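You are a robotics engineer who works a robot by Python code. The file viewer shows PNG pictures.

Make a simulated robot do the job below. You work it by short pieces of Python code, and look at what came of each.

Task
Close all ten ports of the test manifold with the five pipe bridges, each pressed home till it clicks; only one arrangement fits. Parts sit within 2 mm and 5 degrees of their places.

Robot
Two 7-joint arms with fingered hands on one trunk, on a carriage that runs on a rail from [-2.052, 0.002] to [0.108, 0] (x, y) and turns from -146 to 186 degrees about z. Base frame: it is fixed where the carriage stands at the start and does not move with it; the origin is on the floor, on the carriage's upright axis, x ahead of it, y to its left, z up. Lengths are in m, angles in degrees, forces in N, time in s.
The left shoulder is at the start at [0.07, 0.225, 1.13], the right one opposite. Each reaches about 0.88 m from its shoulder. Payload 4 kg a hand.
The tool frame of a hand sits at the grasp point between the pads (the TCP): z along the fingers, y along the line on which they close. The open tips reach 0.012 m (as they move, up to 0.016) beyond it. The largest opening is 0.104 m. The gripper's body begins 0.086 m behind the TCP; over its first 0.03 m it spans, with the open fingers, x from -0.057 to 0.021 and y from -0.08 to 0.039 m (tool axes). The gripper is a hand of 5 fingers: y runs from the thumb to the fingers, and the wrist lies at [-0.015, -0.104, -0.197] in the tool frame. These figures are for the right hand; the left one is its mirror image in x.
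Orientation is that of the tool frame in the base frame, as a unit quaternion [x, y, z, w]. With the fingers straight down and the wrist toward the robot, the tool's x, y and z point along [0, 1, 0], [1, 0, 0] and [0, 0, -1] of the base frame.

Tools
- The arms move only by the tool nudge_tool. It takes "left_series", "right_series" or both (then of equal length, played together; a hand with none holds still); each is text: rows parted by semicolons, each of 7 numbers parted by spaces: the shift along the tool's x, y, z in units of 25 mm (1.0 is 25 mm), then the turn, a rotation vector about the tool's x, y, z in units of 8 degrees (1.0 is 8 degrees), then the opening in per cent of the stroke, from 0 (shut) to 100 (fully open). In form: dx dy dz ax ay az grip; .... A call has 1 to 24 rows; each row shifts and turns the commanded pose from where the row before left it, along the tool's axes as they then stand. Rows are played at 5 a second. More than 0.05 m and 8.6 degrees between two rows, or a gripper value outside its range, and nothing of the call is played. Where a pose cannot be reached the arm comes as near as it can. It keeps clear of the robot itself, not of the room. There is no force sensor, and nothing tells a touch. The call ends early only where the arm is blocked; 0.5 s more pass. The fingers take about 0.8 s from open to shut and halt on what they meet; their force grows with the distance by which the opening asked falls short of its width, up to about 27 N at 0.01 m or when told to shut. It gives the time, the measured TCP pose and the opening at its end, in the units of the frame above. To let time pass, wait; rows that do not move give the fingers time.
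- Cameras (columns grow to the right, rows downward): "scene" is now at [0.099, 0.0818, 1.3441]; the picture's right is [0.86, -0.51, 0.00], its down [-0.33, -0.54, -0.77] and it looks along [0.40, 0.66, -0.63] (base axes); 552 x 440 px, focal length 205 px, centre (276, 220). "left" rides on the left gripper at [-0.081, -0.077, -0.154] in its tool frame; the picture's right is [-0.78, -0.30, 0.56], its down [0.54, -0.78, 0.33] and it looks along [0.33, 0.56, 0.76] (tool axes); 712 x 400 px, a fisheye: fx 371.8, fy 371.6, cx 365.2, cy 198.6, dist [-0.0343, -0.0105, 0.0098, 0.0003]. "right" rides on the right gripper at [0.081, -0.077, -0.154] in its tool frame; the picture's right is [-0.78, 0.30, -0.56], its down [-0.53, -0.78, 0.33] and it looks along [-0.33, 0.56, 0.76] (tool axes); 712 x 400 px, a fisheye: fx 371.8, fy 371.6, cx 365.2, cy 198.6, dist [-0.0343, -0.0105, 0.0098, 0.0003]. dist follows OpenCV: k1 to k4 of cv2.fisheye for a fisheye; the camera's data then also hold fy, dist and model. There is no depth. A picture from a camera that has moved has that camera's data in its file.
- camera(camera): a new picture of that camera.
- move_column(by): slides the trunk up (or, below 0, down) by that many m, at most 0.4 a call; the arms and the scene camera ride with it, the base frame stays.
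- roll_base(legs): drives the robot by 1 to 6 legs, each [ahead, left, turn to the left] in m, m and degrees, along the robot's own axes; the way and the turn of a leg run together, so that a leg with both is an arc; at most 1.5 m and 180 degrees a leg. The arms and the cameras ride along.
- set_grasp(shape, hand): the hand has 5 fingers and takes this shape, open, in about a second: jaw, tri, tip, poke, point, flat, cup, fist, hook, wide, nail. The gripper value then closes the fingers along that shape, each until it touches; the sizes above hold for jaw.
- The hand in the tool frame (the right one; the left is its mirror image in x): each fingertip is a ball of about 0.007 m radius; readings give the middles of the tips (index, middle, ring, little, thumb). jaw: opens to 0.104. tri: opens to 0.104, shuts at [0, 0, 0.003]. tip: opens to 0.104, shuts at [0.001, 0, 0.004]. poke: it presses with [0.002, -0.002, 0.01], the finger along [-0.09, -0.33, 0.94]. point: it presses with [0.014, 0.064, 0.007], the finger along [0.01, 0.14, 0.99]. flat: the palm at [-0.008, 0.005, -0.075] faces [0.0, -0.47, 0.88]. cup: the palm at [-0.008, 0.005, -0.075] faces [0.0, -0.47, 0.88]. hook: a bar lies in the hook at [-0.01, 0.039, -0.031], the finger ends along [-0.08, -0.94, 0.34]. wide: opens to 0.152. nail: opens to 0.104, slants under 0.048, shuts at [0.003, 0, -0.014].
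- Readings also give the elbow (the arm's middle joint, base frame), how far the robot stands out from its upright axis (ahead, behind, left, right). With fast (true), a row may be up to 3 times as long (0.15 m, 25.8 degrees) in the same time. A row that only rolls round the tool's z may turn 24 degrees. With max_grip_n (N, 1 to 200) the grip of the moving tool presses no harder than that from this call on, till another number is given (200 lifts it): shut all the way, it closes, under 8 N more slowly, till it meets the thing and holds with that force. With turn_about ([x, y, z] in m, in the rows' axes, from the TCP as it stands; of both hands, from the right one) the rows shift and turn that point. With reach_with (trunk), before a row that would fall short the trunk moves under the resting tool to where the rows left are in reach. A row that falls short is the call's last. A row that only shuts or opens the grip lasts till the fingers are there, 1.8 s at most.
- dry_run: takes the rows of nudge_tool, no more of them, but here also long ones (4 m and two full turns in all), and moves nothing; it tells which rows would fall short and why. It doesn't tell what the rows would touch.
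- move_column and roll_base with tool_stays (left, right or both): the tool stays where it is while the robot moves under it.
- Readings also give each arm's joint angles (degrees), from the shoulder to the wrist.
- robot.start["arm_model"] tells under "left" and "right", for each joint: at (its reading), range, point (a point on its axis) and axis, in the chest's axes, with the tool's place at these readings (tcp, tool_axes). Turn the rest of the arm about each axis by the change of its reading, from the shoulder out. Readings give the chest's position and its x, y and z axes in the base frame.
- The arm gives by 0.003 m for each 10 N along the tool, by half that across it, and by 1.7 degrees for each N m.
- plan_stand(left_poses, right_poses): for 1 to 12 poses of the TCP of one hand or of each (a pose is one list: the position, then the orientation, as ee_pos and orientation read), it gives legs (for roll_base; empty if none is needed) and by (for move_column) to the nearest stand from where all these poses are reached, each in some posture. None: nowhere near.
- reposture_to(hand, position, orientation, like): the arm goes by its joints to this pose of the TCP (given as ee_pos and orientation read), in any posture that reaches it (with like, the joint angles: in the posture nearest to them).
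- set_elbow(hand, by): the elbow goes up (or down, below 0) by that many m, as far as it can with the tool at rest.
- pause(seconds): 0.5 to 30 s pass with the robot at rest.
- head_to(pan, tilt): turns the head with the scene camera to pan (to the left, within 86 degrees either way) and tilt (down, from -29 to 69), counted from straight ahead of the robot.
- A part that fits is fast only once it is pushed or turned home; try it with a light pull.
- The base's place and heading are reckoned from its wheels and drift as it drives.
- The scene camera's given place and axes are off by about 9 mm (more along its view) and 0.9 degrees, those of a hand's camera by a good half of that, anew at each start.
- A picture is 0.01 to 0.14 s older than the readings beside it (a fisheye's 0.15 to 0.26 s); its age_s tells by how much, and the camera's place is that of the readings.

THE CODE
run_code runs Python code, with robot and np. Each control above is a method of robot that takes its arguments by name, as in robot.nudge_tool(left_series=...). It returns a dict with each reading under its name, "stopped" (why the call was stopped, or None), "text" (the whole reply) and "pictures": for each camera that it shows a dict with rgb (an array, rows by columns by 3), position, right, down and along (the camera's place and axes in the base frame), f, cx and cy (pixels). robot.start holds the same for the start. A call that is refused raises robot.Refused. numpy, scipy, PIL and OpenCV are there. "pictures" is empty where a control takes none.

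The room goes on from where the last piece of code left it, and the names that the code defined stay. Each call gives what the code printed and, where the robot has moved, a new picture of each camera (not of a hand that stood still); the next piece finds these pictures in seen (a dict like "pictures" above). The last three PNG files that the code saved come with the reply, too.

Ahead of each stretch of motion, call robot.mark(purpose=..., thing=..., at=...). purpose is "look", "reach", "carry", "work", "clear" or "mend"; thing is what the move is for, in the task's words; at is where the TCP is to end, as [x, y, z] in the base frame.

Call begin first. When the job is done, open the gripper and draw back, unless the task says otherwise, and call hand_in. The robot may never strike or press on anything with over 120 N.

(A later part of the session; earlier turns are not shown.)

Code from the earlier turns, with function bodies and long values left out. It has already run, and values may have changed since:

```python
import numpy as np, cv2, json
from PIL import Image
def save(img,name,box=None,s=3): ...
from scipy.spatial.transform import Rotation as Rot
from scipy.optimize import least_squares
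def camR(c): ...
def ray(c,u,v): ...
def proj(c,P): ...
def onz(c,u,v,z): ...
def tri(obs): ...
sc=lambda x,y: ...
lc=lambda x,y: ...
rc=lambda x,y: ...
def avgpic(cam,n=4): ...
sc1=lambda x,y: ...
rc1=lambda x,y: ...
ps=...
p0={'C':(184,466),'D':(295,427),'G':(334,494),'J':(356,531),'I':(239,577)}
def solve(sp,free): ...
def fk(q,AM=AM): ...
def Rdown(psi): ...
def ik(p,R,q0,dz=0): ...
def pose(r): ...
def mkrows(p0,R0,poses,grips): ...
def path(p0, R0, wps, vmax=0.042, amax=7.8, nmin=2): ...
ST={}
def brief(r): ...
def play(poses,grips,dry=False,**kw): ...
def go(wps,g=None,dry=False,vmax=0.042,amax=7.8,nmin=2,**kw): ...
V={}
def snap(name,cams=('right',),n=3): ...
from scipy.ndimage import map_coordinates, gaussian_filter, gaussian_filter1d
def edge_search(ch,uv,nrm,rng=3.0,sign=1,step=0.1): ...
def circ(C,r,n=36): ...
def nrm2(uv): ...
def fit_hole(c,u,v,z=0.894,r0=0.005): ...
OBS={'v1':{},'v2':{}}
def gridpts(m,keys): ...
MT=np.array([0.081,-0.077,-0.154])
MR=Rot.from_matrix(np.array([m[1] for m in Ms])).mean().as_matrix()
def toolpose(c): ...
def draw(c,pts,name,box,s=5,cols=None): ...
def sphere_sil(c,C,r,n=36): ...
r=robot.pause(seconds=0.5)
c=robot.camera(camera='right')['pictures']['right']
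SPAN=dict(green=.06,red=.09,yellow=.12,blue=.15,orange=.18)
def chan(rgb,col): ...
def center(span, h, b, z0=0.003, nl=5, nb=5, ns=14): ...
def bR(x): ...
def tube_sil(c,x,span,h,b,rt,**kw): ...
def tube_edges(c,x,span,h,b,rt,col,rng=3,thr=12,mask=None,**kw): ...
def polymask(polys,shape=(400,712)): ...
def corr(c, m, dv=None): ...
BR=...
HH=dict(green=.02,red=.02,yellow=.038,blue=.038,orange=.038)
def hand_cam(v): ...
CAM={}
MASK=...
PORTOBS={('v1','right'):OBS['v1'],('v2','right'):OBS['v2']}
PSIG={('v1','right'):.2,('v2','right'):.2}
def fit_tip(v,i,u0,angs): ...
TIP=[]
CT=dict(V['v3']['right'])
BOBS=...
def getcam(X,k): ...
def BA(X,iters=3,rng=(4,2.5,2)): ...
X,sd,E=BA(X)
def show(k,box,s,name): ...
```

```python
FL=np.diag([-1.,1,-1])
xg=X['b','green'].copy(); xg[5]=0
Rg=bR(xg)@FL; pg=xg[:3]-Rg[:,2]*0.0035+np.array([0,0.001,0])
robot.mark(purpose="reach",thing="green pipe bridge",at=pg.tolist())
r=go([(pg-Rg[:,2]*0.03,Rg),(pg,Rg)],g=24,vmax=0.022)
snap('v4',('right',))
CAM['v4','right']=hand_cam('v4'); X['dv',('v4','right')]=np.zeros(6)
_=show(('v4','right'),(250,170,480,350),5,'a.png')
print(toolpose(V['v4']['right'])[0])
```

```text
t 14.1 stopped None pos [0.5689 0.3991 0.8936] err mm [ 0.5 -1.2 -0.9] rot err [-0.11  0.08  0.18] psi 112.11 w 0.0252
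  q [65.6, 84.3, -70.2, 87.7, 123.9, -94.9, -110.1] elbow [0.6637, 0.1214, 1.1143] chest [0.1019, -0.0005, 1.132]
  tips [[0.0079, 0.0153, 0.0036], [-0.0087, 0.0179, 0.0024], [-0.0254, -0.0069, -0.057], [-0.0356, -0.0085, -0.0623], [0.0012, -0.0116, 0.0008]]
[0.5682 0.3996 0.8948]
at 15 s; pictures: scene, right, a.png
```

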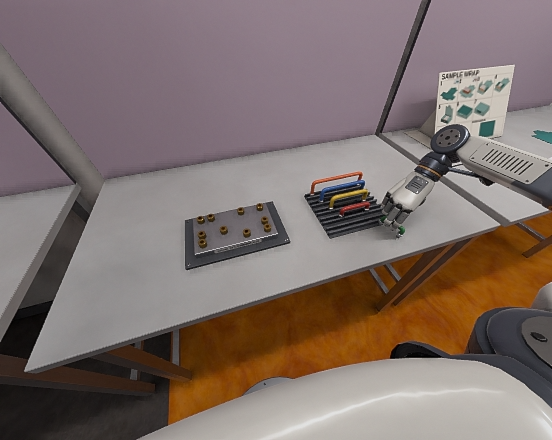

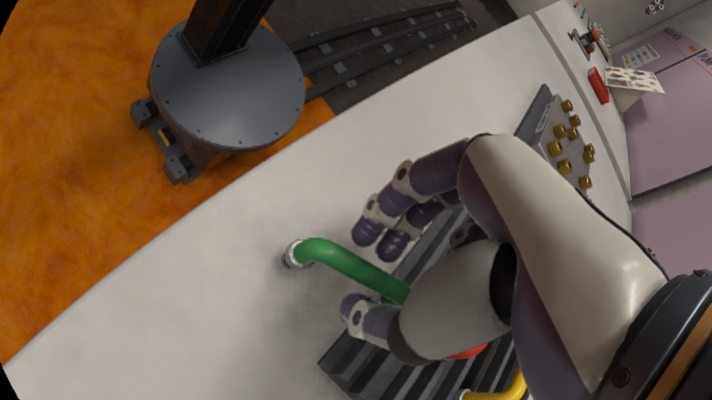

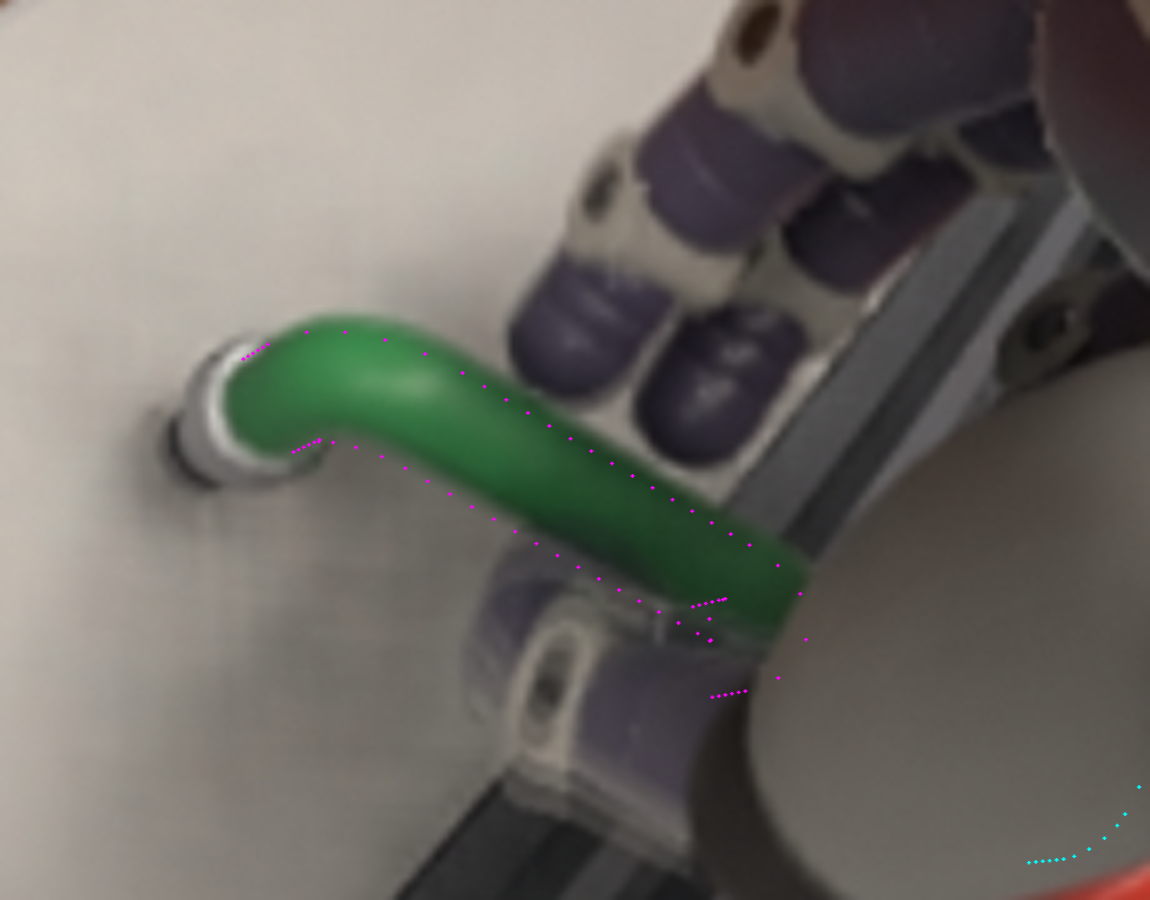

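```python
r=robot.pause(seconds=0.5); brief(r); ST['r']=r
snap('v4',('right',))
CAM['v4','right']=hand_cam('v4')
_=show(('v4','right'),(250,170,480,350),5,'a.png')
print(toolpose(V['v4']['right'])[0])
```

```text
t 15.3 stopped None pos [0.5689 0.3993 0.8938] err mm [ 0.5 -1.  -0.7] rot err [-0.11  0.08  0.18] psi 112.11 w 0.0262
  q [65.7, 84.3, -70.2, 87.7, 123.9, -95.0, -110.1] elbow [0.6637, 0.1214, 1.1143] chest [0.1019, -0.0003, 1.132]
  tips [[0.0091, 0.019, 0.0033], [-0.0092, 0.0197, 0.0045], [-0.0251, -0.0072, -0.0547], [-0.0358, -0.0084, -0.0623], [0.0002, -0.0215, 0.0032]]
[0.5682 0.3996 0.895 ]
at 15 s; pictures: scene, a.png
```

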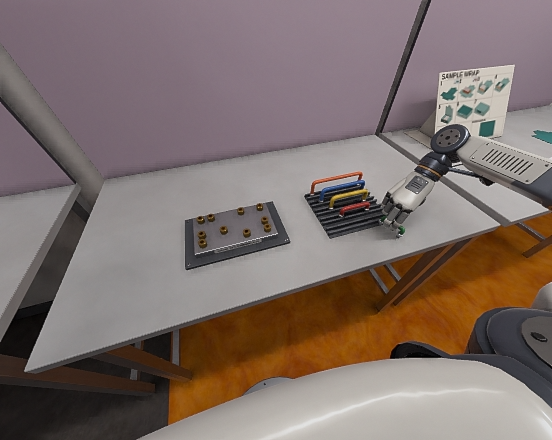

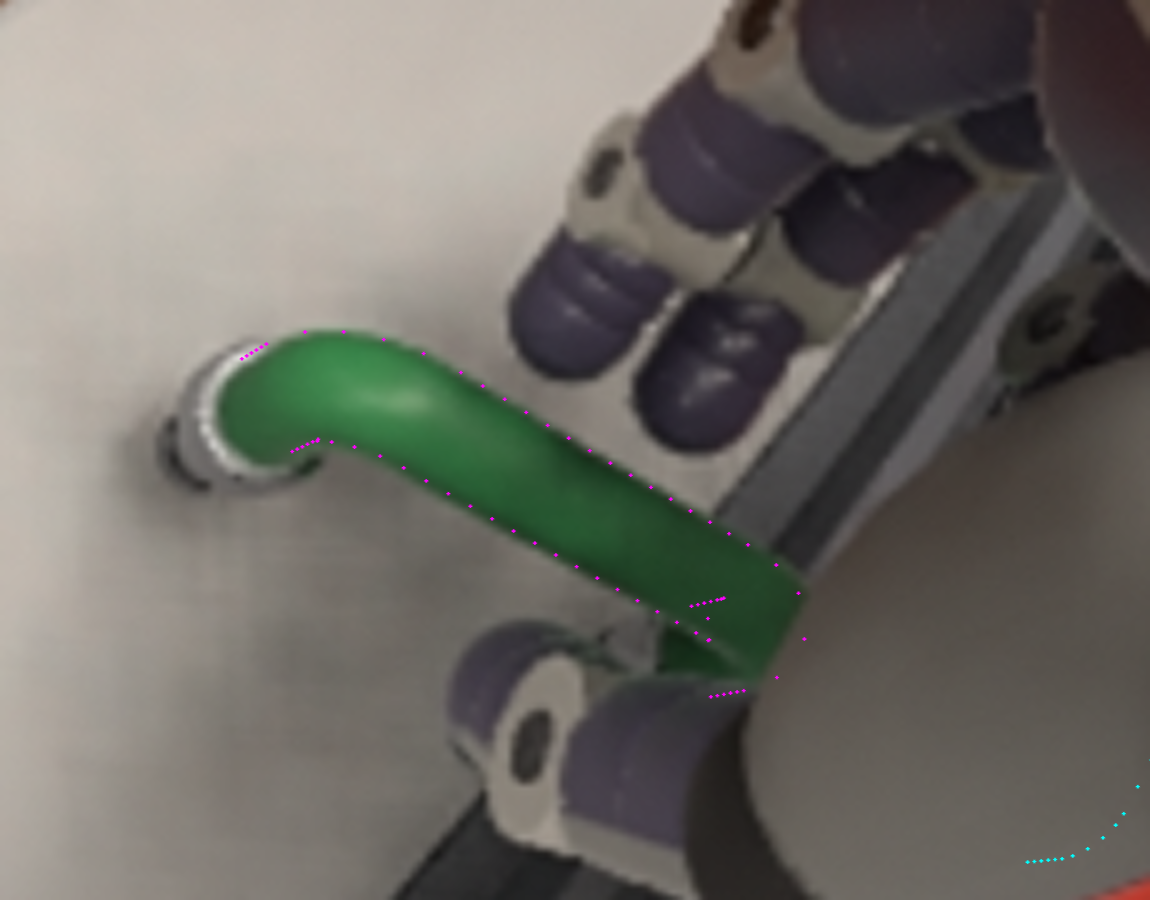

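```python
robot.mark(purpose="reach",thing="green pipe bridge",at=pg.tolist())
r=play([(ST['p'],ST['R'])],[0],max_grip_n=6)
snap('v5a',('right',),n=1)
r=play([(ST['p'],ST['R'])]*2,[0,0],max_grip_n=200)
snap('v5',('right',))
CAM['v5','right']=hand_cam('v5'); X['dv',('v5','right')]=np.zeros(6)
save(V['v5a']['right']['rgb'],'b.png',(250,170,480,350),5)
_=show(('v5','right'),(250,170,480,350),5,'a.png')
```

```text
t 16.7 stopped None pos [0.5688 0.3992 0.8941] err mm [ 0.4 -1.1 -0.4] rot err [-0.11  0.08  0.18] psi 112.11 w 0.0077
  q [65.7, 84.3, -70.2, 87.7, 123.9, -95.0, -110.0] elbow [0.6637, 0.1214, 1.1143] chest [0.1019, -0.0004, 1.132]
  tips [[0.0082, 0.01, 0.0036], [-0.0091, 0.0094, 0.0037], [-0.0244, -0.0067, -0.0557], [-0.0367, -0.008, -0.0633], [0.0002, -0.0137, 0.0035]]
t 17.6 stopped None pos [0.5686 0.3991 0.8939] err mm [ 0.2 -1.2 -0.6] rot err [-0.11  0.08  0.18] psi 112.11 w 0.006
  q [65.6, 84.3, -70.2, 87.7, 123.9, -94.9, -110.0] elbow [0.6637, 0.1214, 1.1143] chest [0.1018, -0.0004, 1.132]
  tips [[0.0077, 0.0092, 0.0022], [-0.0101, 0.0089, 0.0039], [-0.0233, -0.0072, -0.0642], [-0.0369, -0.0056, -0.0705], [-0.0002, -0.012, 0.0021]]
at 18 s; pictures: scene, right, b.png, a.png
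```

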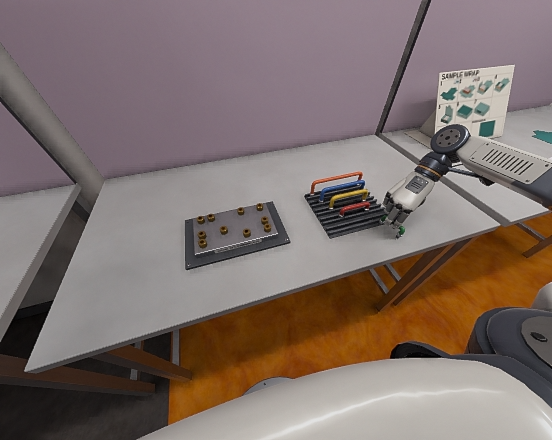

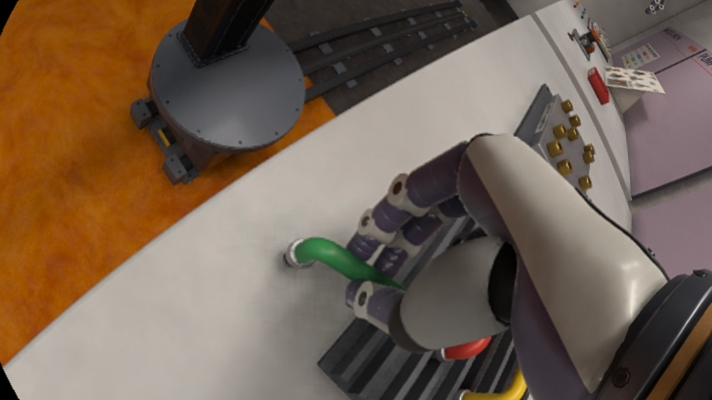

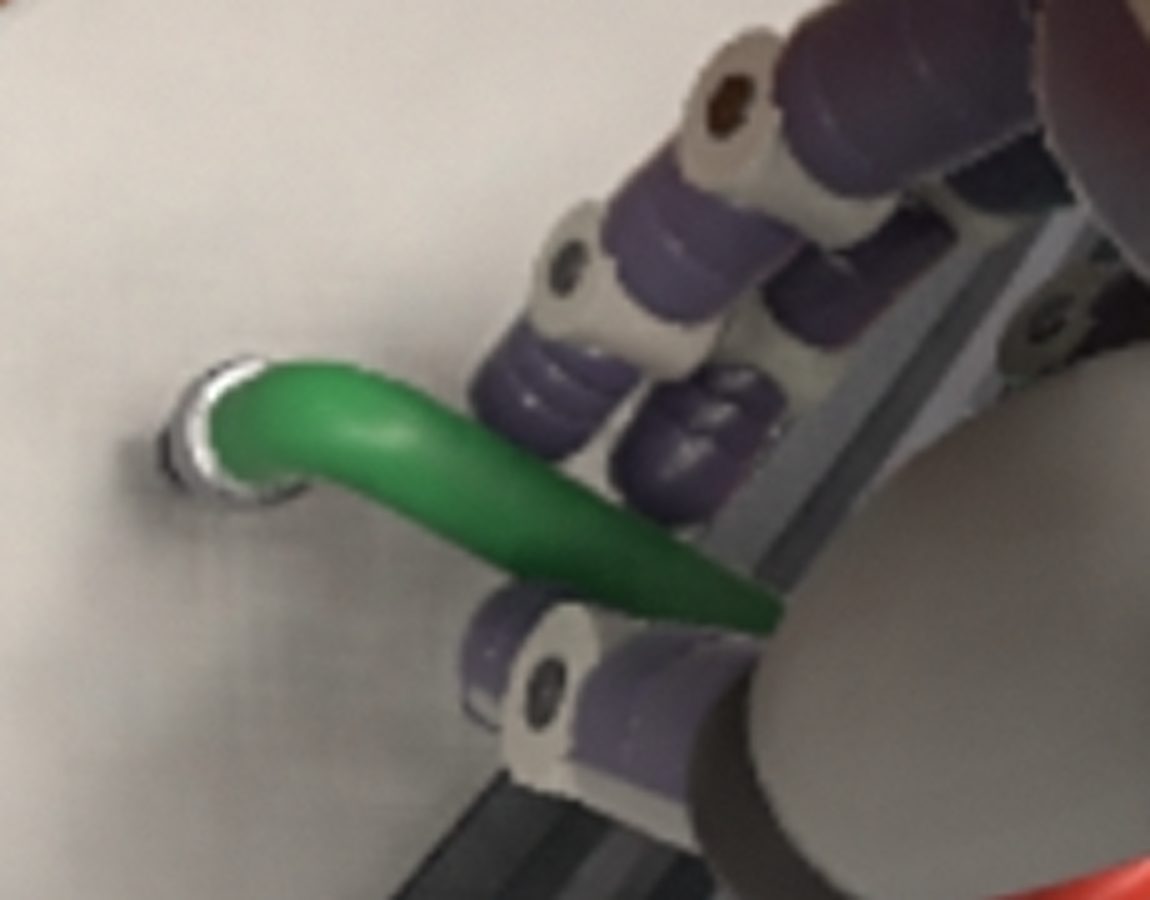

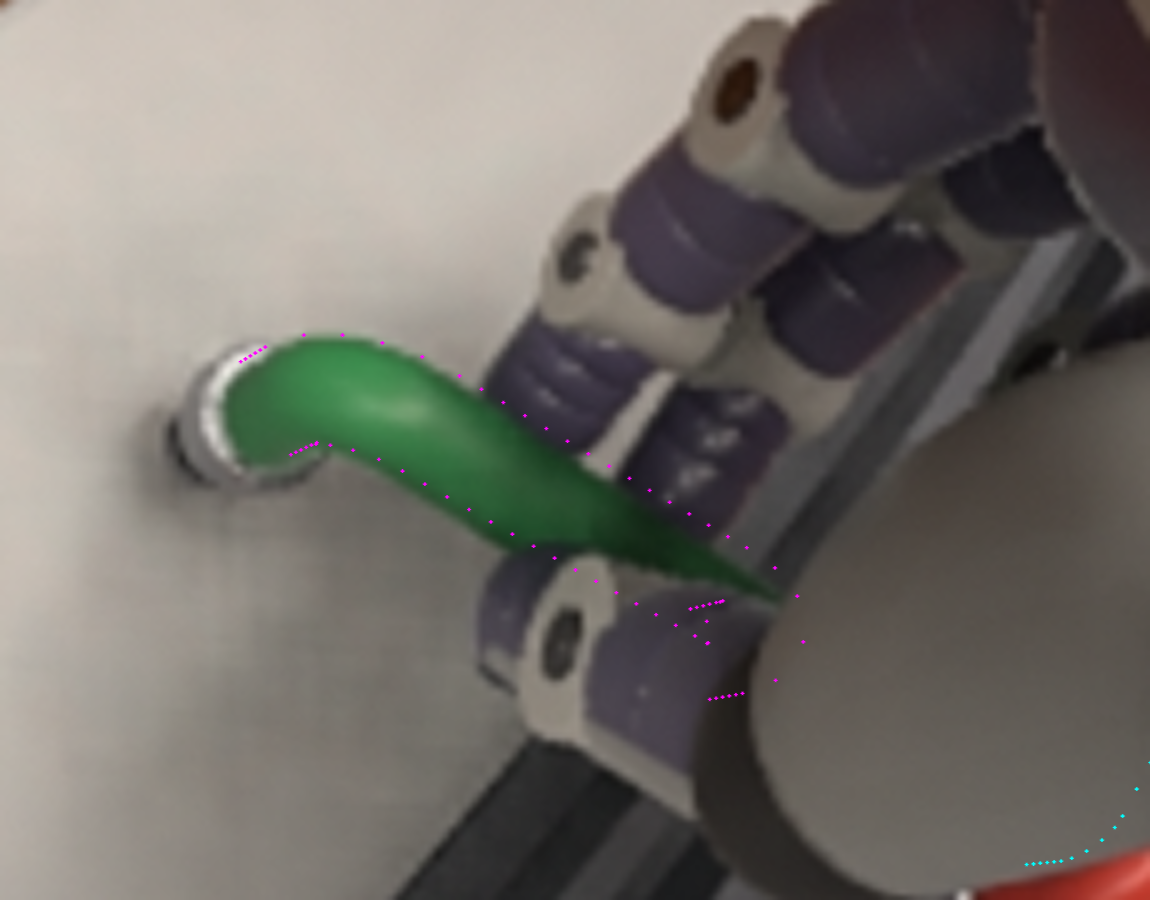

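```python
def foot_pts(c,x,span,h,rt,n=9,half=65):
    R=bR(x);out=[];cs=[]
    for sx in (-1,1):
        C=x[:3]+R@[sx*span/2,0,-h];d=R.T@(c['position']-C);a0=np.arctan2(d[1],d[0]);a=a0+np.radians(np.linspace(-half,half,n))
        out.append(C+rt*np.c_[np.cos(a),np.sin(a),0*a]@R.T);cs.append(C+rt*np.c_[np.cos(a+1e-2),np.sin(a+1e-2),0*a]@R.T)
    return np.concatenate(out),np.concatenate(cs)
def foot_edges(c,x,span,h,rt,col,rng=2.5,thr=6,mask=None):
    P,P2=foot_pts(c,x,span,h,rt);uv=proj(c,P);tt=proj(c,P2)-uv;tt/=np.linalg.norm(tt,axis=1)[:,None];n=np.c_[tt[:,1],-tt[:,0]]
    dn=proj(c,P-1e-3*bR(x)[:,2])-uv;n*=np.sign(np.sum(n*dn,1))[:,None]
    t,g,ok=edge_search(chan(c['rgb'],col),uv,n,rng=rng,sign=-1);ok&=g>thr;tg=uv+n*t[:,None]
    if mask is not None:
        for o in (-2,0,2.5): ok&=map_coordinates(mask.astype(float),(tg+o*n).T[::-1],order=0,mode='nearest')<.5
    return tg,n,ok
MASK['v4','right']=polymask([[(337,292),(375,292),(398,305),(415,280),(500,235),(712,235),(712,400),(520,400),(515,330),(430,365),(395,360),(337,330)]])
PORTOBS['v4','right']={}
save(V['v4']['right']['rgb'],'b.png',(530,85,610,200),10)
for col in SPAN:
  out=[]
  for k in [('v0','right'),('v0','left'),('v3','right'),('v4','right')]:
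    c=getcam(X,k);x=X['b',col];hs=np.arange(0.012,0.055,0.00025);sc_=[]
    ch=chan(c['rgb'],col)
    for side in (0,1):
        pr_=[]
        for h in hs:
            uv=proj(c,foot_pts(c,x,SPAN[col],h,0.0055,half=30)[0])[side*9:side*9+9]
            pr_.append(map_coordinates(ch,uv.T[::-1],order=1,mode='constant').mean())
        g=np.gradient(gaussian_filter1d(np.array(pr_),2));i=g.argmin()
        if g[i]<-1.5: out.append((k[0]+k[1][0],side,round(hs[i]*1000,1),round(g[i],1)))
  print(col,[(a,b,float(c_),float(d)) for a,b,c_,d in out])
def rings(c,x,span,zs_rs):
    R=bR(x);return [proj(c,np.concatenate([(circ([sx*span/2,0,z],r,40))@R.T+x[:3] for sx in(-1,1)])) for z,r in zs_rs]
zr=[(-.021,.0075),(-.027,.0075),(-.039,.0047)]
c=getcam(X,('v4','right'));a=draw(c,rings(c,X['b','green'],.06,zr),None,(270,225,330,285),12)
c=getcam(X,('v0','right'));b=draw(c,rings(c,X['b','green'],.06,zr),None,(55,55,115,115),12)
Image.fromarray(np.hstack([a,b])).save('a.png')
cL=getcam(X,('v0','left'));cR=getcam(X,('v0','right'));c3=getcam(X,('v3','right'));c4=getcam(X,('v4','right'))
print('rack corner',tri([(cL,)+lc(594,187)[1:],(cR,)+rc(445,322)[1:],(c3,240+150/4-.4,140+876/4-.4),(c4,317.5,363.5)]))
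```

```text
green [('v3r', 0, 18.5, -1.5), ('v3r', 1, 18.8, -1.8), ('v4r', 0, 18.0, -2.3)]
red [('v0r', 1, 22.0, -2.0)]
yellow [('v0r', 1, 36.8, -2.4), ('v3r', 1, 37.5, -4.2), ('v4r', 1, 36.8, -2.8)]
blue [('v0r', 1, 33.0, -8.6)]
orange [('v0r', 1, 35.5, -2.7), ('v0l', 1, 40.5, -1.6)]
rack corner (array([0.6079, 0.4295, 0.8521]), [array([-0.7, -0.1]), array([-0.1,  0.2]), array([ 0.1, -0.2]), array([-0.7, -1. ])])
at 18 s; pictures: b.png, a.png
```

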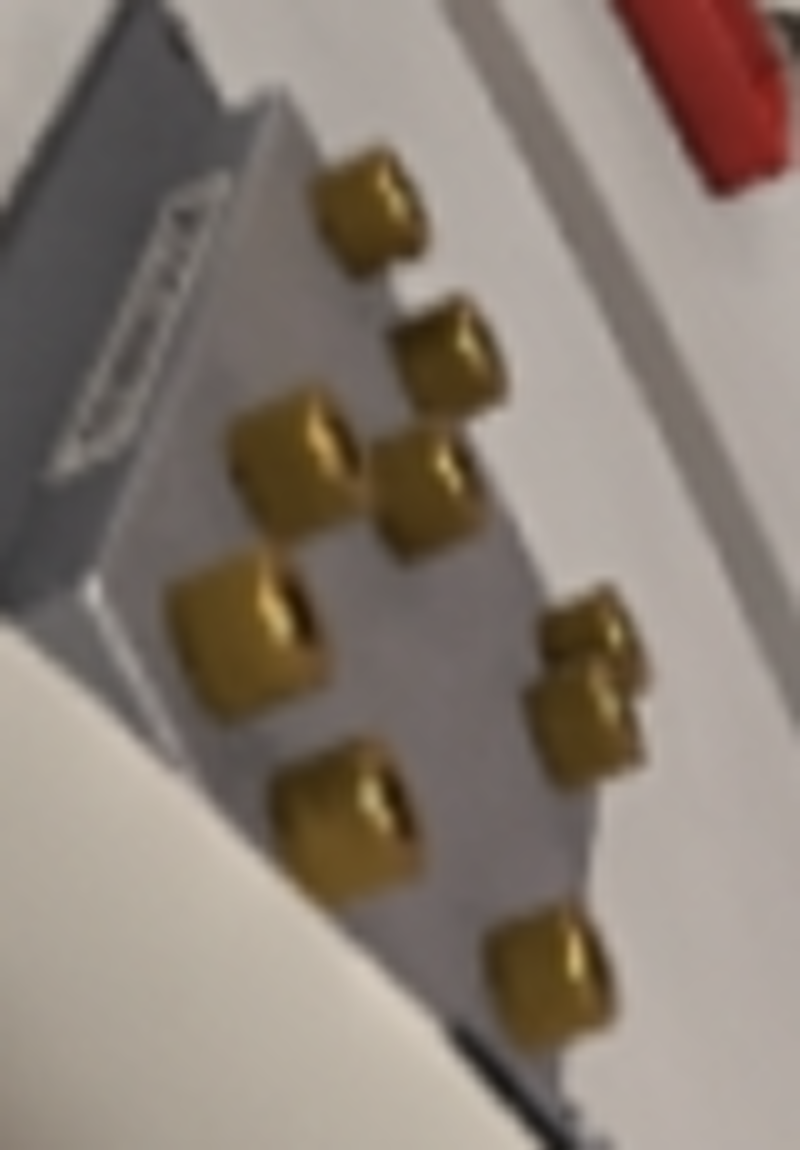

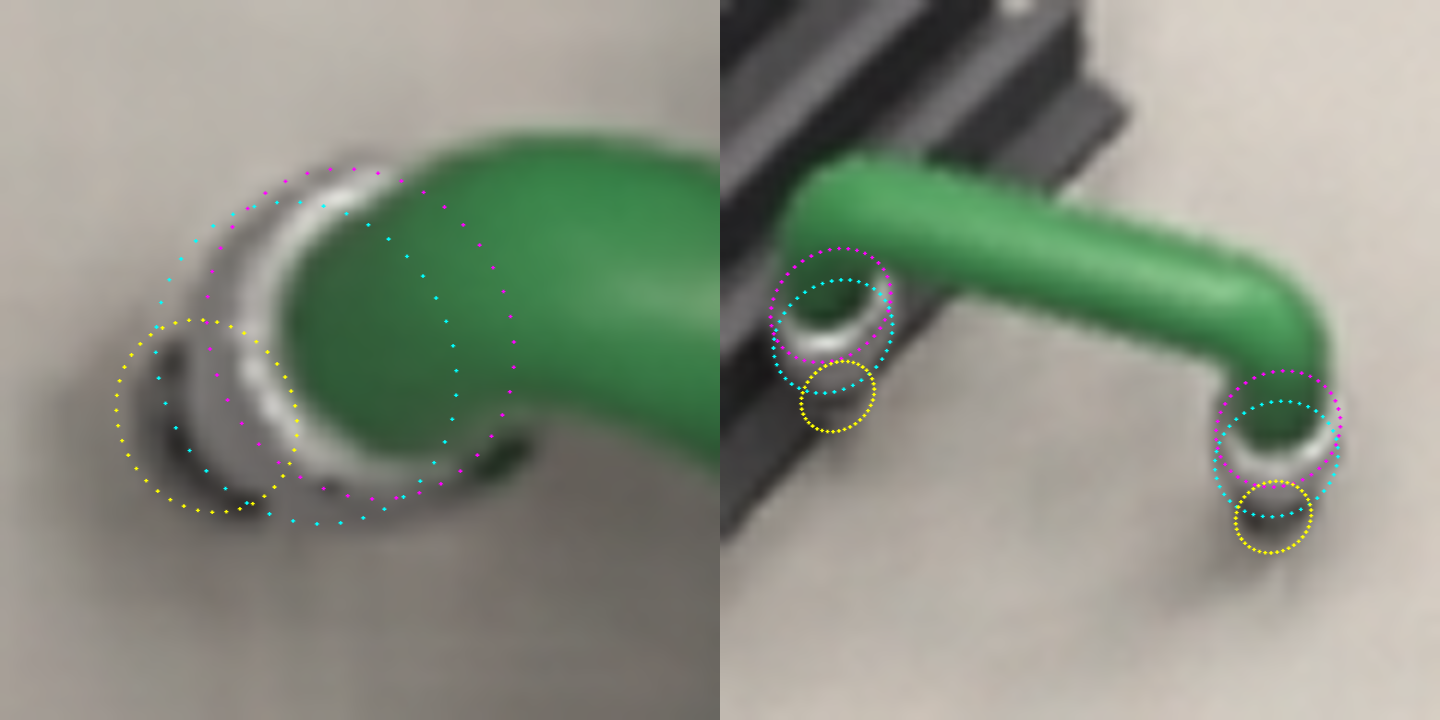

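```python
HH=dict(green=.0183,red=.022,yellow=.037,blue=.0405,orange=.0445)
TIPL=0.022
MASKG=polymask([[(343,280),(353,278),(372,281),(398,284),(406,288),(420,268),(500,235),(712,235),(712,400),(520,400),(515,325),(430,353),(392,340),(343,310)]])
def to_x(p,R): return np.r_[p,Rot.from_matrix(R).as_euler('ZYX')]
def inhand_to_x(ih,p,R):   # ih: position in tool frame, ZYX angles of the bridge relative to the upright tool
    return to_x(p+R@ih[:3],R@FL@bR(ih))
def fit_inhand(v,col,ih0,sig=(.002,.001,.001,.1,.02,.1),mask=MASKG,rngs=(5,3,2)):
    c=corr(dict(CT,rgb=V[v]['right']['rgb']),X['m_right']); ih=np.array(ih0,float); I3=np.eye(3);z3=np.zeros(3)
    sp,h=SPAN[col],HH[col]
    for rg in rngs:
        x=inhand_to_x(ih,z3,I3)
        tg,n,ok=tube_edges(c,x,sp,h,*X['shape'],col,rng=rg,thr=5,mask=mask,ns=30);tf,nf,of=foot_edges(c,x,sp,h,X['shape'][1],col,rng=rg,thr=5,mask=mask)
        def f(y):
            x=inhand_to_x(y,z3,I3)
            e=np.r_[np.sum((tube_sil(c,x,sp,h,*X['shape'],ns=30)[0]-tg)*n,1)[ok],np.sum((proj(c,foot_pts(c,x,sp,h,X['shape'][1])[0])-tf)*nf,1)[of]]/.5
            return np.r_[np.sign(e)*np.sqrt(2*(np.sqrt(1+e*e)-1)),(y-ih0)/sig]
        s=least_squares(f,ih,x_scale=1e-3);ih=s.x
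    sd=np.sqrt(np.diag(np.linalg.inv(s.jac.T@s.jac)))
    print('inhand mm',(ih[:3]*1000).round(2),'deg',np.degrees(ih[3:]).round(2),'sd',(sd[:3]*1000).round(2),np.degrees(sd[3:]).round(2),'n',ok.sum(),of.sum(),'cost',round(s.cost,1))
    x=inhand_to_x(ih,z3,I3)
    img=[tube_sil(c,x,sp,h,*X['shape'],ns=30)[0],np.r_[tg[ok],tf[of]]]
    return ih,c,img
ih,c,img=fit_inhand('v5','green',np.array([0,-.001,.003,0,0,0]))
def portpos(k): return gridpts(X['man'],[k])[0]
def target_x(col,a,b,gap):
    A,B=portpos(a),portpos(b);d=B-A
    return np.r_[(A+B)/2+[0,0,HH[col]+TIPL+gap],np.arctan2(d[1],d[0]),0,0]
def tool_for(x,ih):
    R=bR(x)@(FL@bR(ih)).T; return x[:3]-R@ih[:3],R
pt,Rt=tool_for(target_x('green','E','A',0.012),ih);print(pt,Rt)
robot.mark(purpose="carry",thing="green pipe bridge",at=pt.tolist())
p,R=ST['p'],ST['R']
wps=[(p+[0,0,.04],R),([.50,.42,.985],Rdown(108)),([.14,.53,.985],Rdown(94)),(pt,Rt)]
go(wps,dry=True)
r=go(wps)
snap('v6',('right','scene','left'))
ih6,c,img=fit_inhand('v6','green',ih)
_=draw(c,img,'a.png',(230,170,480,370),5)
save(V['v6']['left']['rgb'],'b.png',(612,0,712,100),8)
```

```text
inhand mm [-0.83 -2.38  2.65] deg [-3.13 -0.63  1.09] sd [0.28 0.38 0.75] [0.48 0.91 0.63] n 55 9 cost 15.5
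[0.0365 0.5542 0.9496] [[ 0.0514 -0.9985  0.019 ]
 [-0.9986 -0.0516 -0.011 ]
 [ 0.012  -0.0184 -0.9998]]
16 rows
every row is in reach
right fingertips at the last pose, as now bent (base frame): [[0.027, 0.545, 0.946], [0.028, 0.563, 0.945], [0.041, 0.579, 1.013], [0.039, 0.592, 1.019], [0.048, 0.554, 0.948]]
t 21.4 stopped None pos [0.037  0.5539 0.9499] err mm [ 0.5 -0.3  0.3] rot err [-0.16  0.26  0.2 ] psi 93.16 w 0.0
  q [84.9, 16.5, -79.9, 77.3, 104.3, -67.7, -35.7] elbow [0.4044, 0.4013, 1.1095] chest [0.1015, -0.0003, 1.1344]
  tips [[0.0098, -0.0007, 0.0019], [-0.0102, -0.0058, -0.0023], [-0.0248, -0.0039, -0.0657], [-0.0369, -0.0056, -0.0705], [0.0019, 0.0088, -0.0024]]
inhand mm [-2.61 -2.43  2.52] deg [-2.83 -0.7   0.79] sd [0.68 0.96 0.98] [3.19 1.14 5.13] n 0 3 cost 1.0
at 23 s; pictures: scene, right, a.png, b.png
```

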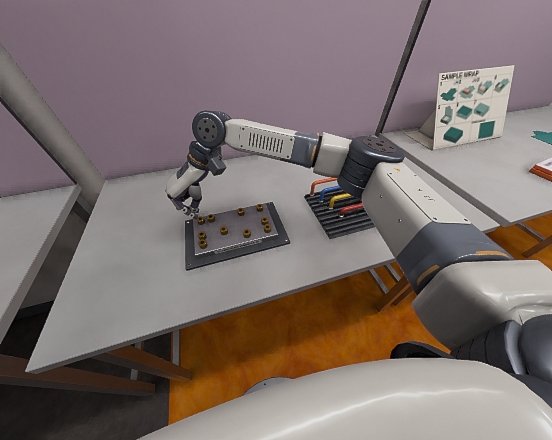

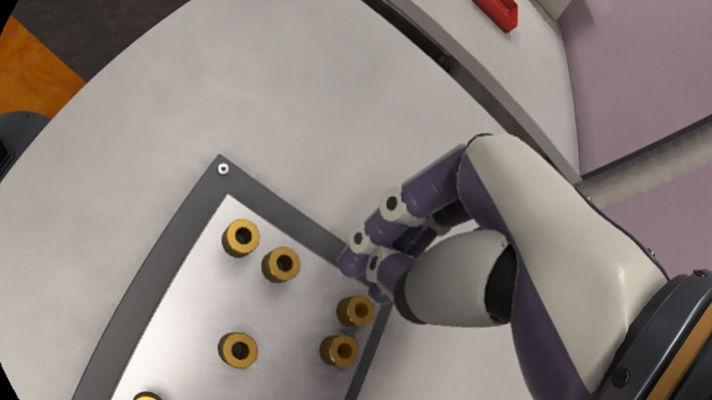

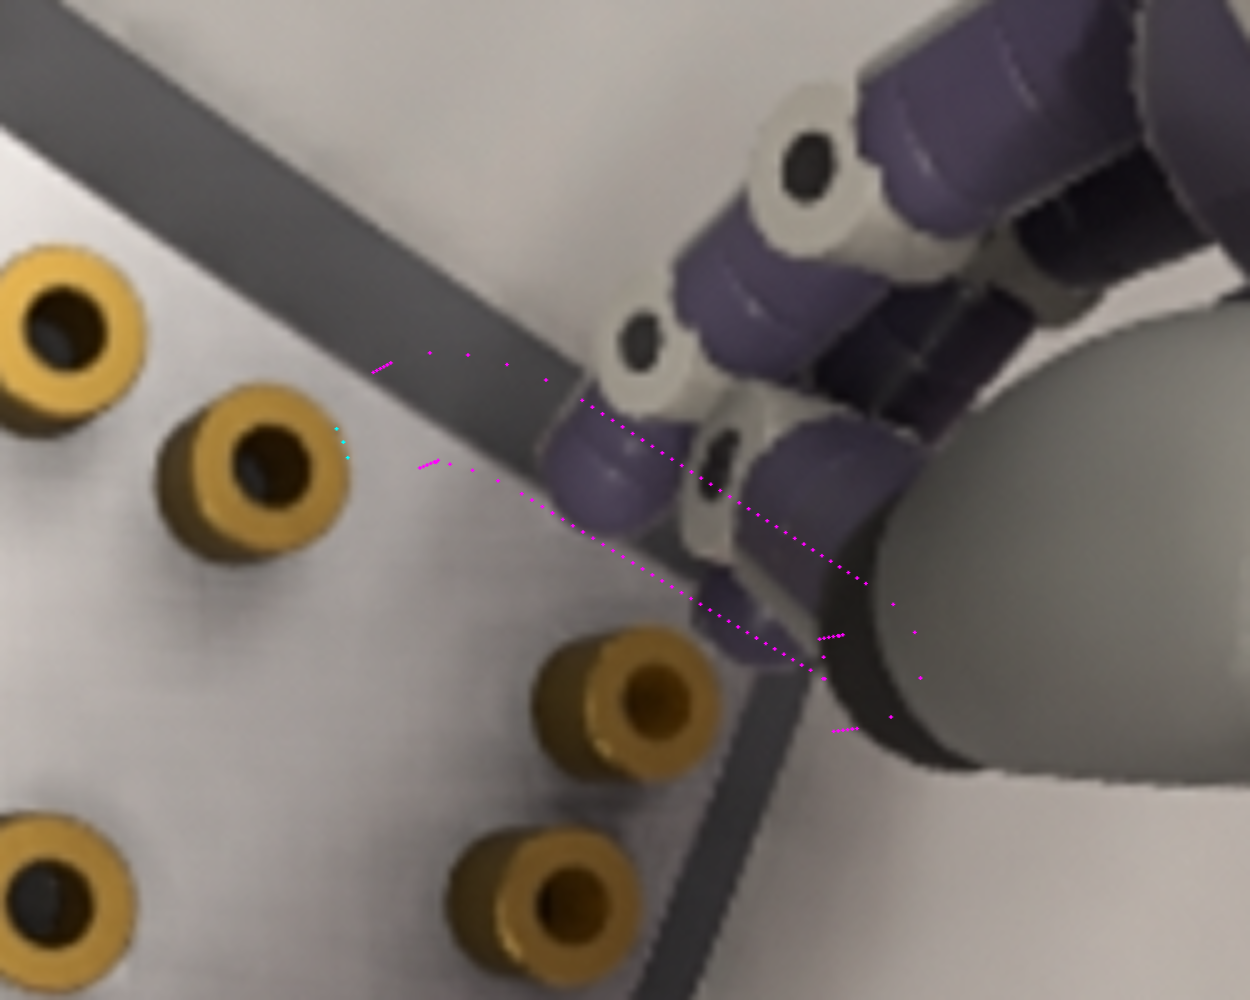

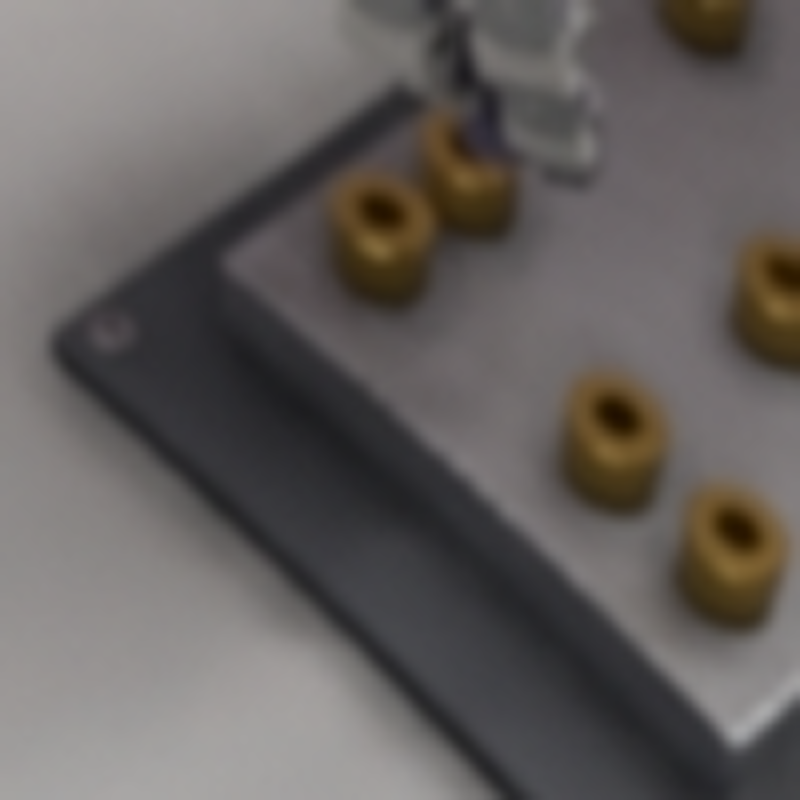

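```python
a=V['v6']['scene']['rgb'];save(a,'a.png',None,2.5)
for k in ['scene','right','left']:
    ch=chan(V['v6'][k]['rgb'],'green');m=(ch>25)&(V['v6'][k]['rgb'][...,1].astype(int)-V['v6'][k]['rgb'][...,2]>12)
    n,l,st,cen=cv2.connectedComponentsWithStats(m.astype(np.uint8));print(k,[(tuple(cen[i].round()),st[i,4]) for i in range(1,n)])
save(V['v6']['left']['rgb'],'b.png',None,2)
```

```text
scene []
right []
left []
at 23 s; pictures: a.png, b.png
```

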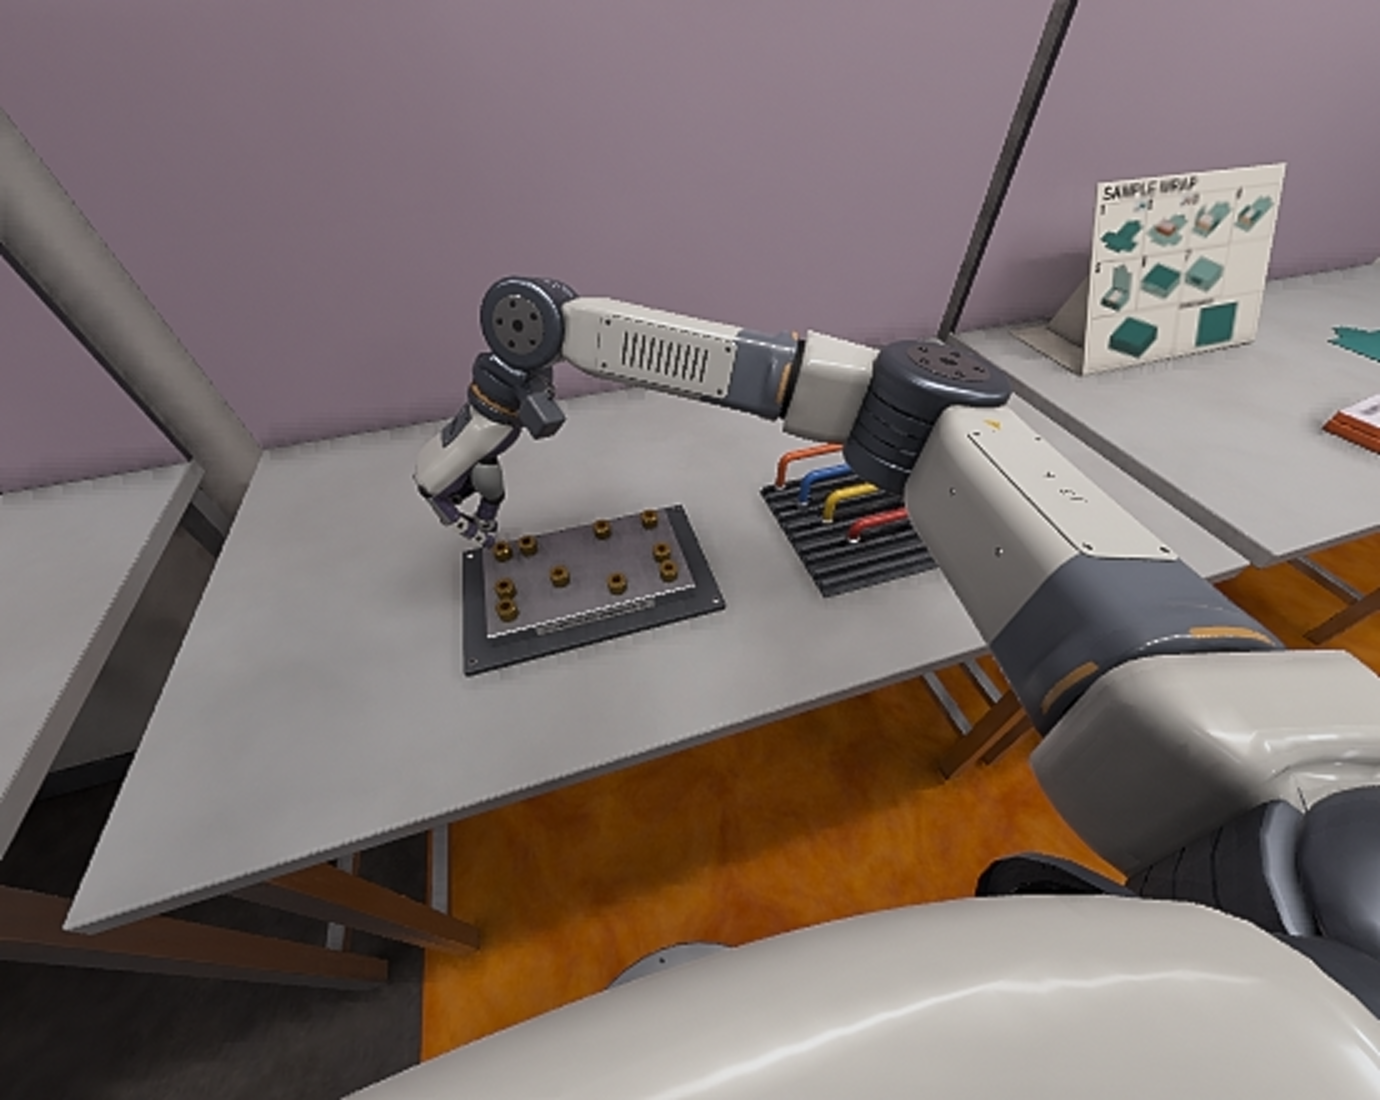

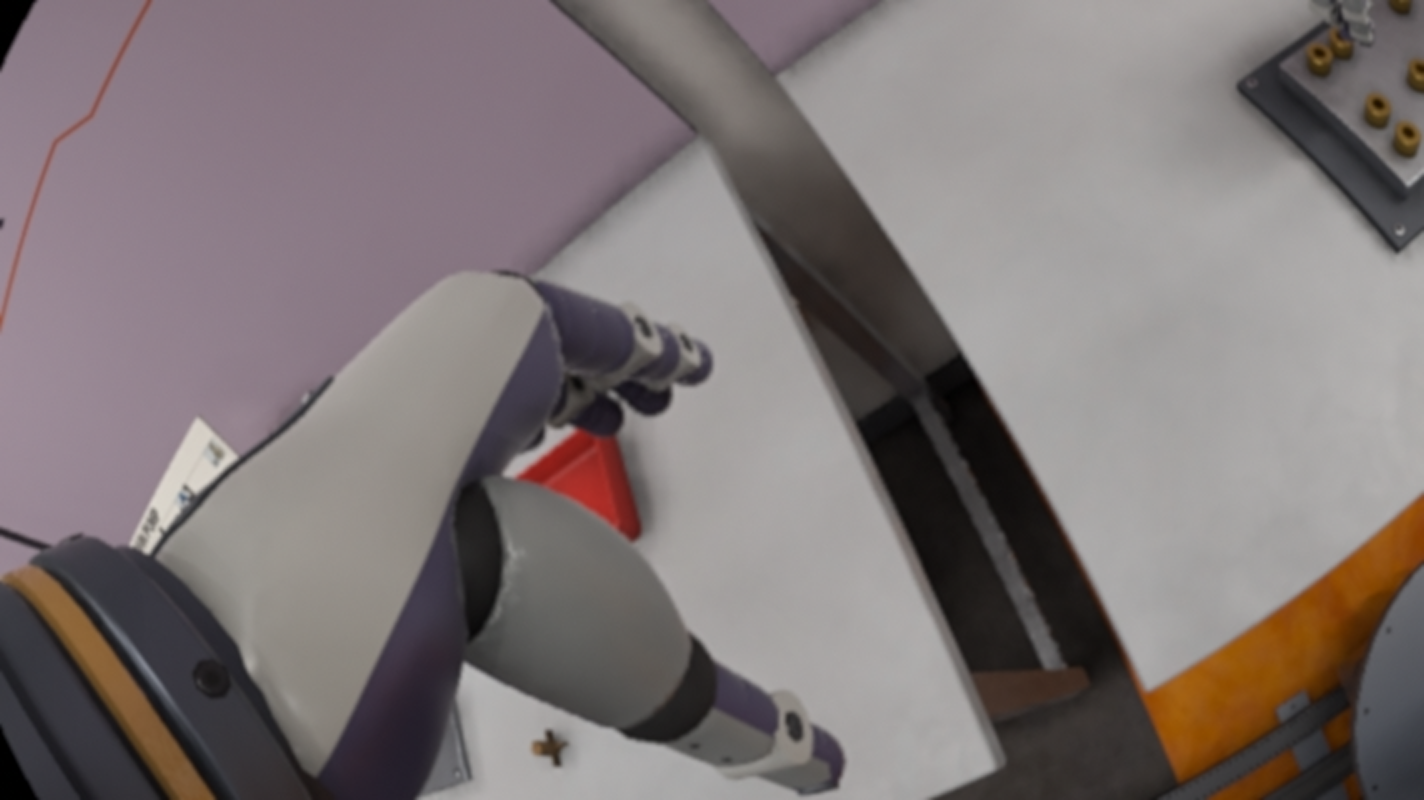

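```python
def go(wps,g=None,dry=False,vmax=0.042,amax=7.8,nmin=2,gat=0,**kw):
    ps_=path(ST['p'],ST['R'],wps,vmax,amax,nmin); g=ST['g'] if g is None else g
    return play(ps_,[ST['g'] if i<gat else g for i in range(len(ps_))],dry,**kw)
robot.mark(purpose="mend",thing="green pipe bridge",at=[0.55,0.41,1.02])
r=go([([.12,.53,1.0],Rdown(94)),([0.55,0.41,1.02],Rdown(100))],g=45,gat=1)
snap('v7',('right','scene'))
save(V['v7']['scene']['rgb'],'a.png',(280,140,500,300),6)
```

```text
t 26.4 stopped None pos [0.551  0.4099 1.0173] err mm [ 1.  -0.1 -2.7] rot err [-0.28  0.38 -0.02] psi 99.98 w 0.0473
  q [79.2, 82.6, -64.0, 88.3, 126.9, -104.9, -84.2] elbow [0.6591, 0.133, 1.1339] chest [0.1011, -0.0003, 1.1349]
  tips [[0.0088, 0.0306, 0.0039], [-0.0092, 0.0305, 0.0039], [-0.0256, -0.0072, -0.0555], [-0.0372, -0.0078, -0.0625], [-0.0001, -0.0322, 0.003]]
at 26 s; pictures: scene, right, a.png
```

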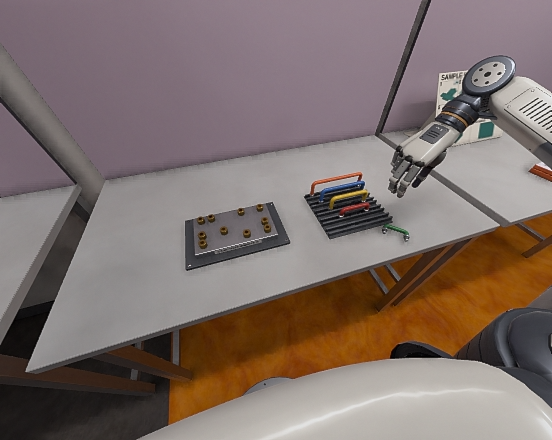

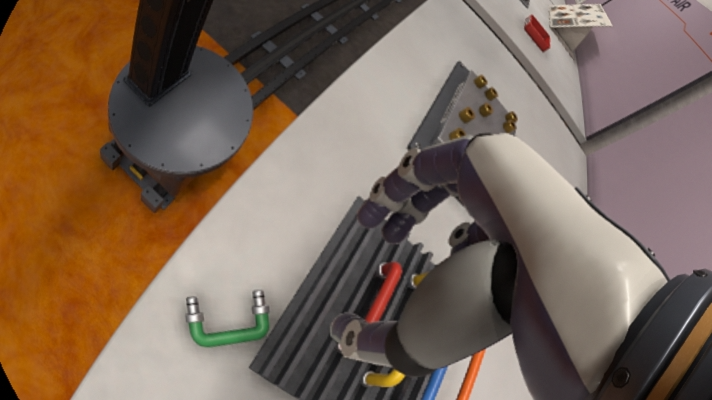

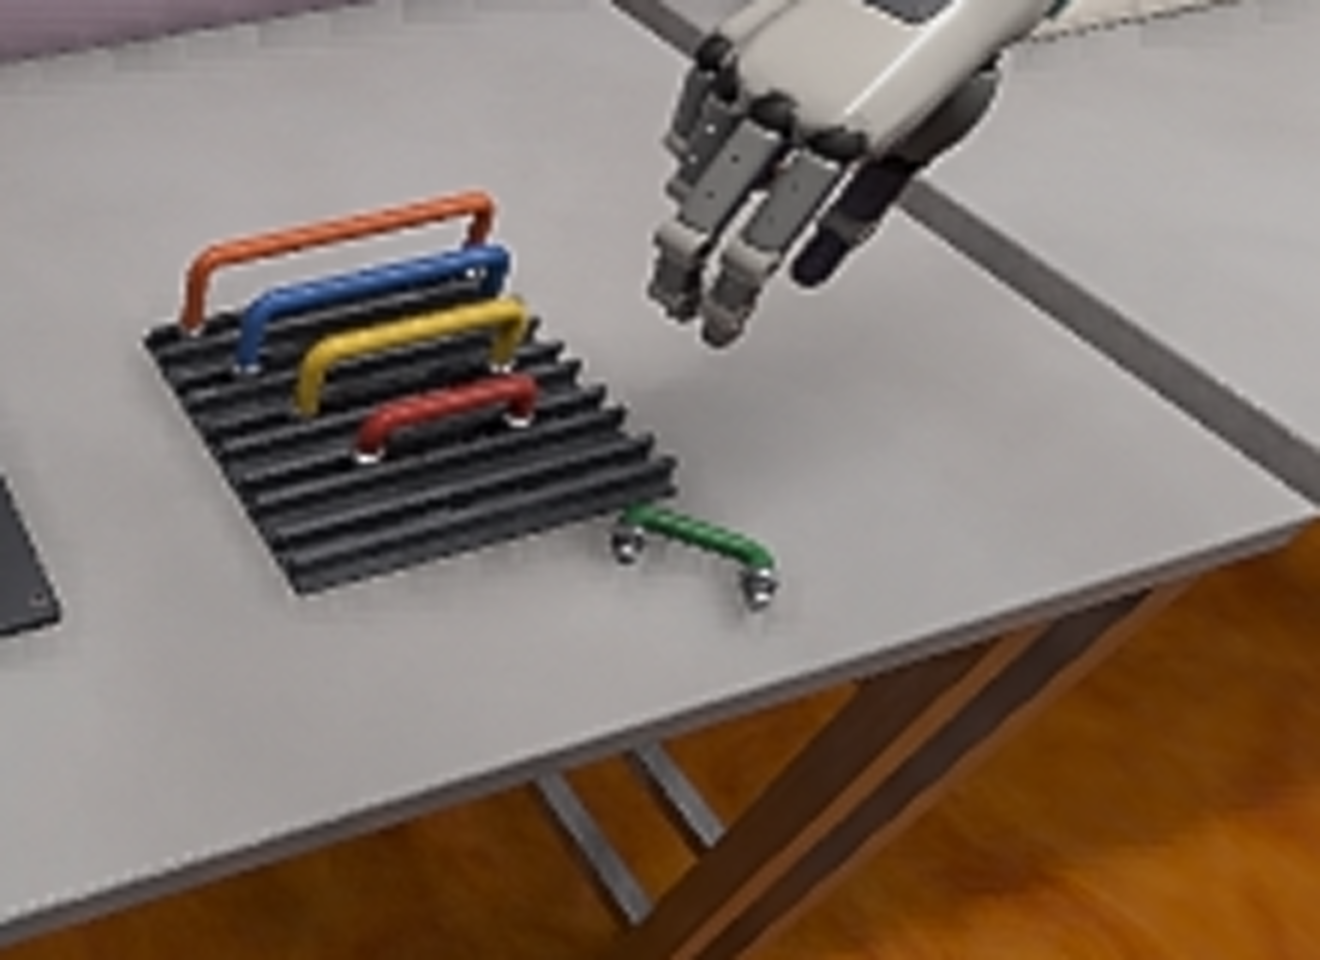

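```python
ct=corr(CT,X['m_right'])
def onx(c,u,v,x):
    d=ray(c,u,v);p=c['position'];return p+d*(x-p[0])/d[0]
J={'v1 100%':dict(dip=(393,169),pip=(413,163),ip=(339,367)),
   'v4 24%':dict(dip=(370.6,204),pip=(401.6,173.6),ip=(355.6,318.6)),
   'v5a 6N':dict(dip=(363.3,223),pip=(395.7,190.5),ip=(358.8,308)),
   'v5 full':dict(dip=(365,221),pip=(396.8,187.6),ip=(362,298)),
   'v3 40%':dict(dip=(375,192.5),pip=(405.5,164.5),ip=(350.3,333))}
for k,d in J.items(): print(k,{n:(onx(ct,*uv,0.0165 if n!='ip' else 0.009)*1000).round(1) for n,uv in d.items()})
CAM['v7','right']=hand_cam('v7'); X['dv',('v7','right')]=np.zeros(6)
CAM['v7','scene']=dict(V['v7']['scene']); X['dv',('v7','scene')]=np.zeros(6)
save(V['v7']['right']['rgb'],'a.png',(170,270,300,380),10)
save(V['v2']['scene']['rgb'],'b.png',(250,125,320,205),14)
save(V['v6']['scene']['rgb'],'c.png',(155,140,235,230),12)
```

```text
v1 100% {'dip': array([ 16.5,  46. , -20. ]), 'pip': array([ 16.5,  40.7, -37.6]), 'ip': array([  9. , -54.1, -17.9])}
v4 24% {'dip': array([16.5, 27.8, -9. ]), 'pip': array([ 16.5,  37.7, -30.1]), 'ip': array([  9. , -31.8, -17.9])}
v5a 6N {'dip': array([16.5, 16.3, -8.6]), 'pip': array([ 16.5,  27.5, -29.7]), 'ip': array([  9. , -26.7, -17.6])}
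v5 full {'dip': array([16.5, 17.1, -9.6]), 'pip': array([ 16.5,  29.1, -29.8]), 'ip': array([  9. , -21.9, -17.4])}
v3 40% {'dip': array([16.5, 35.2, -9.3]), 'pip': array([ 16.5,  43.2, -31.1]), 'ip': array([  9. , -38.5, -17.6])}
at 26 s; pictures: a.png, b.png, c.png
```

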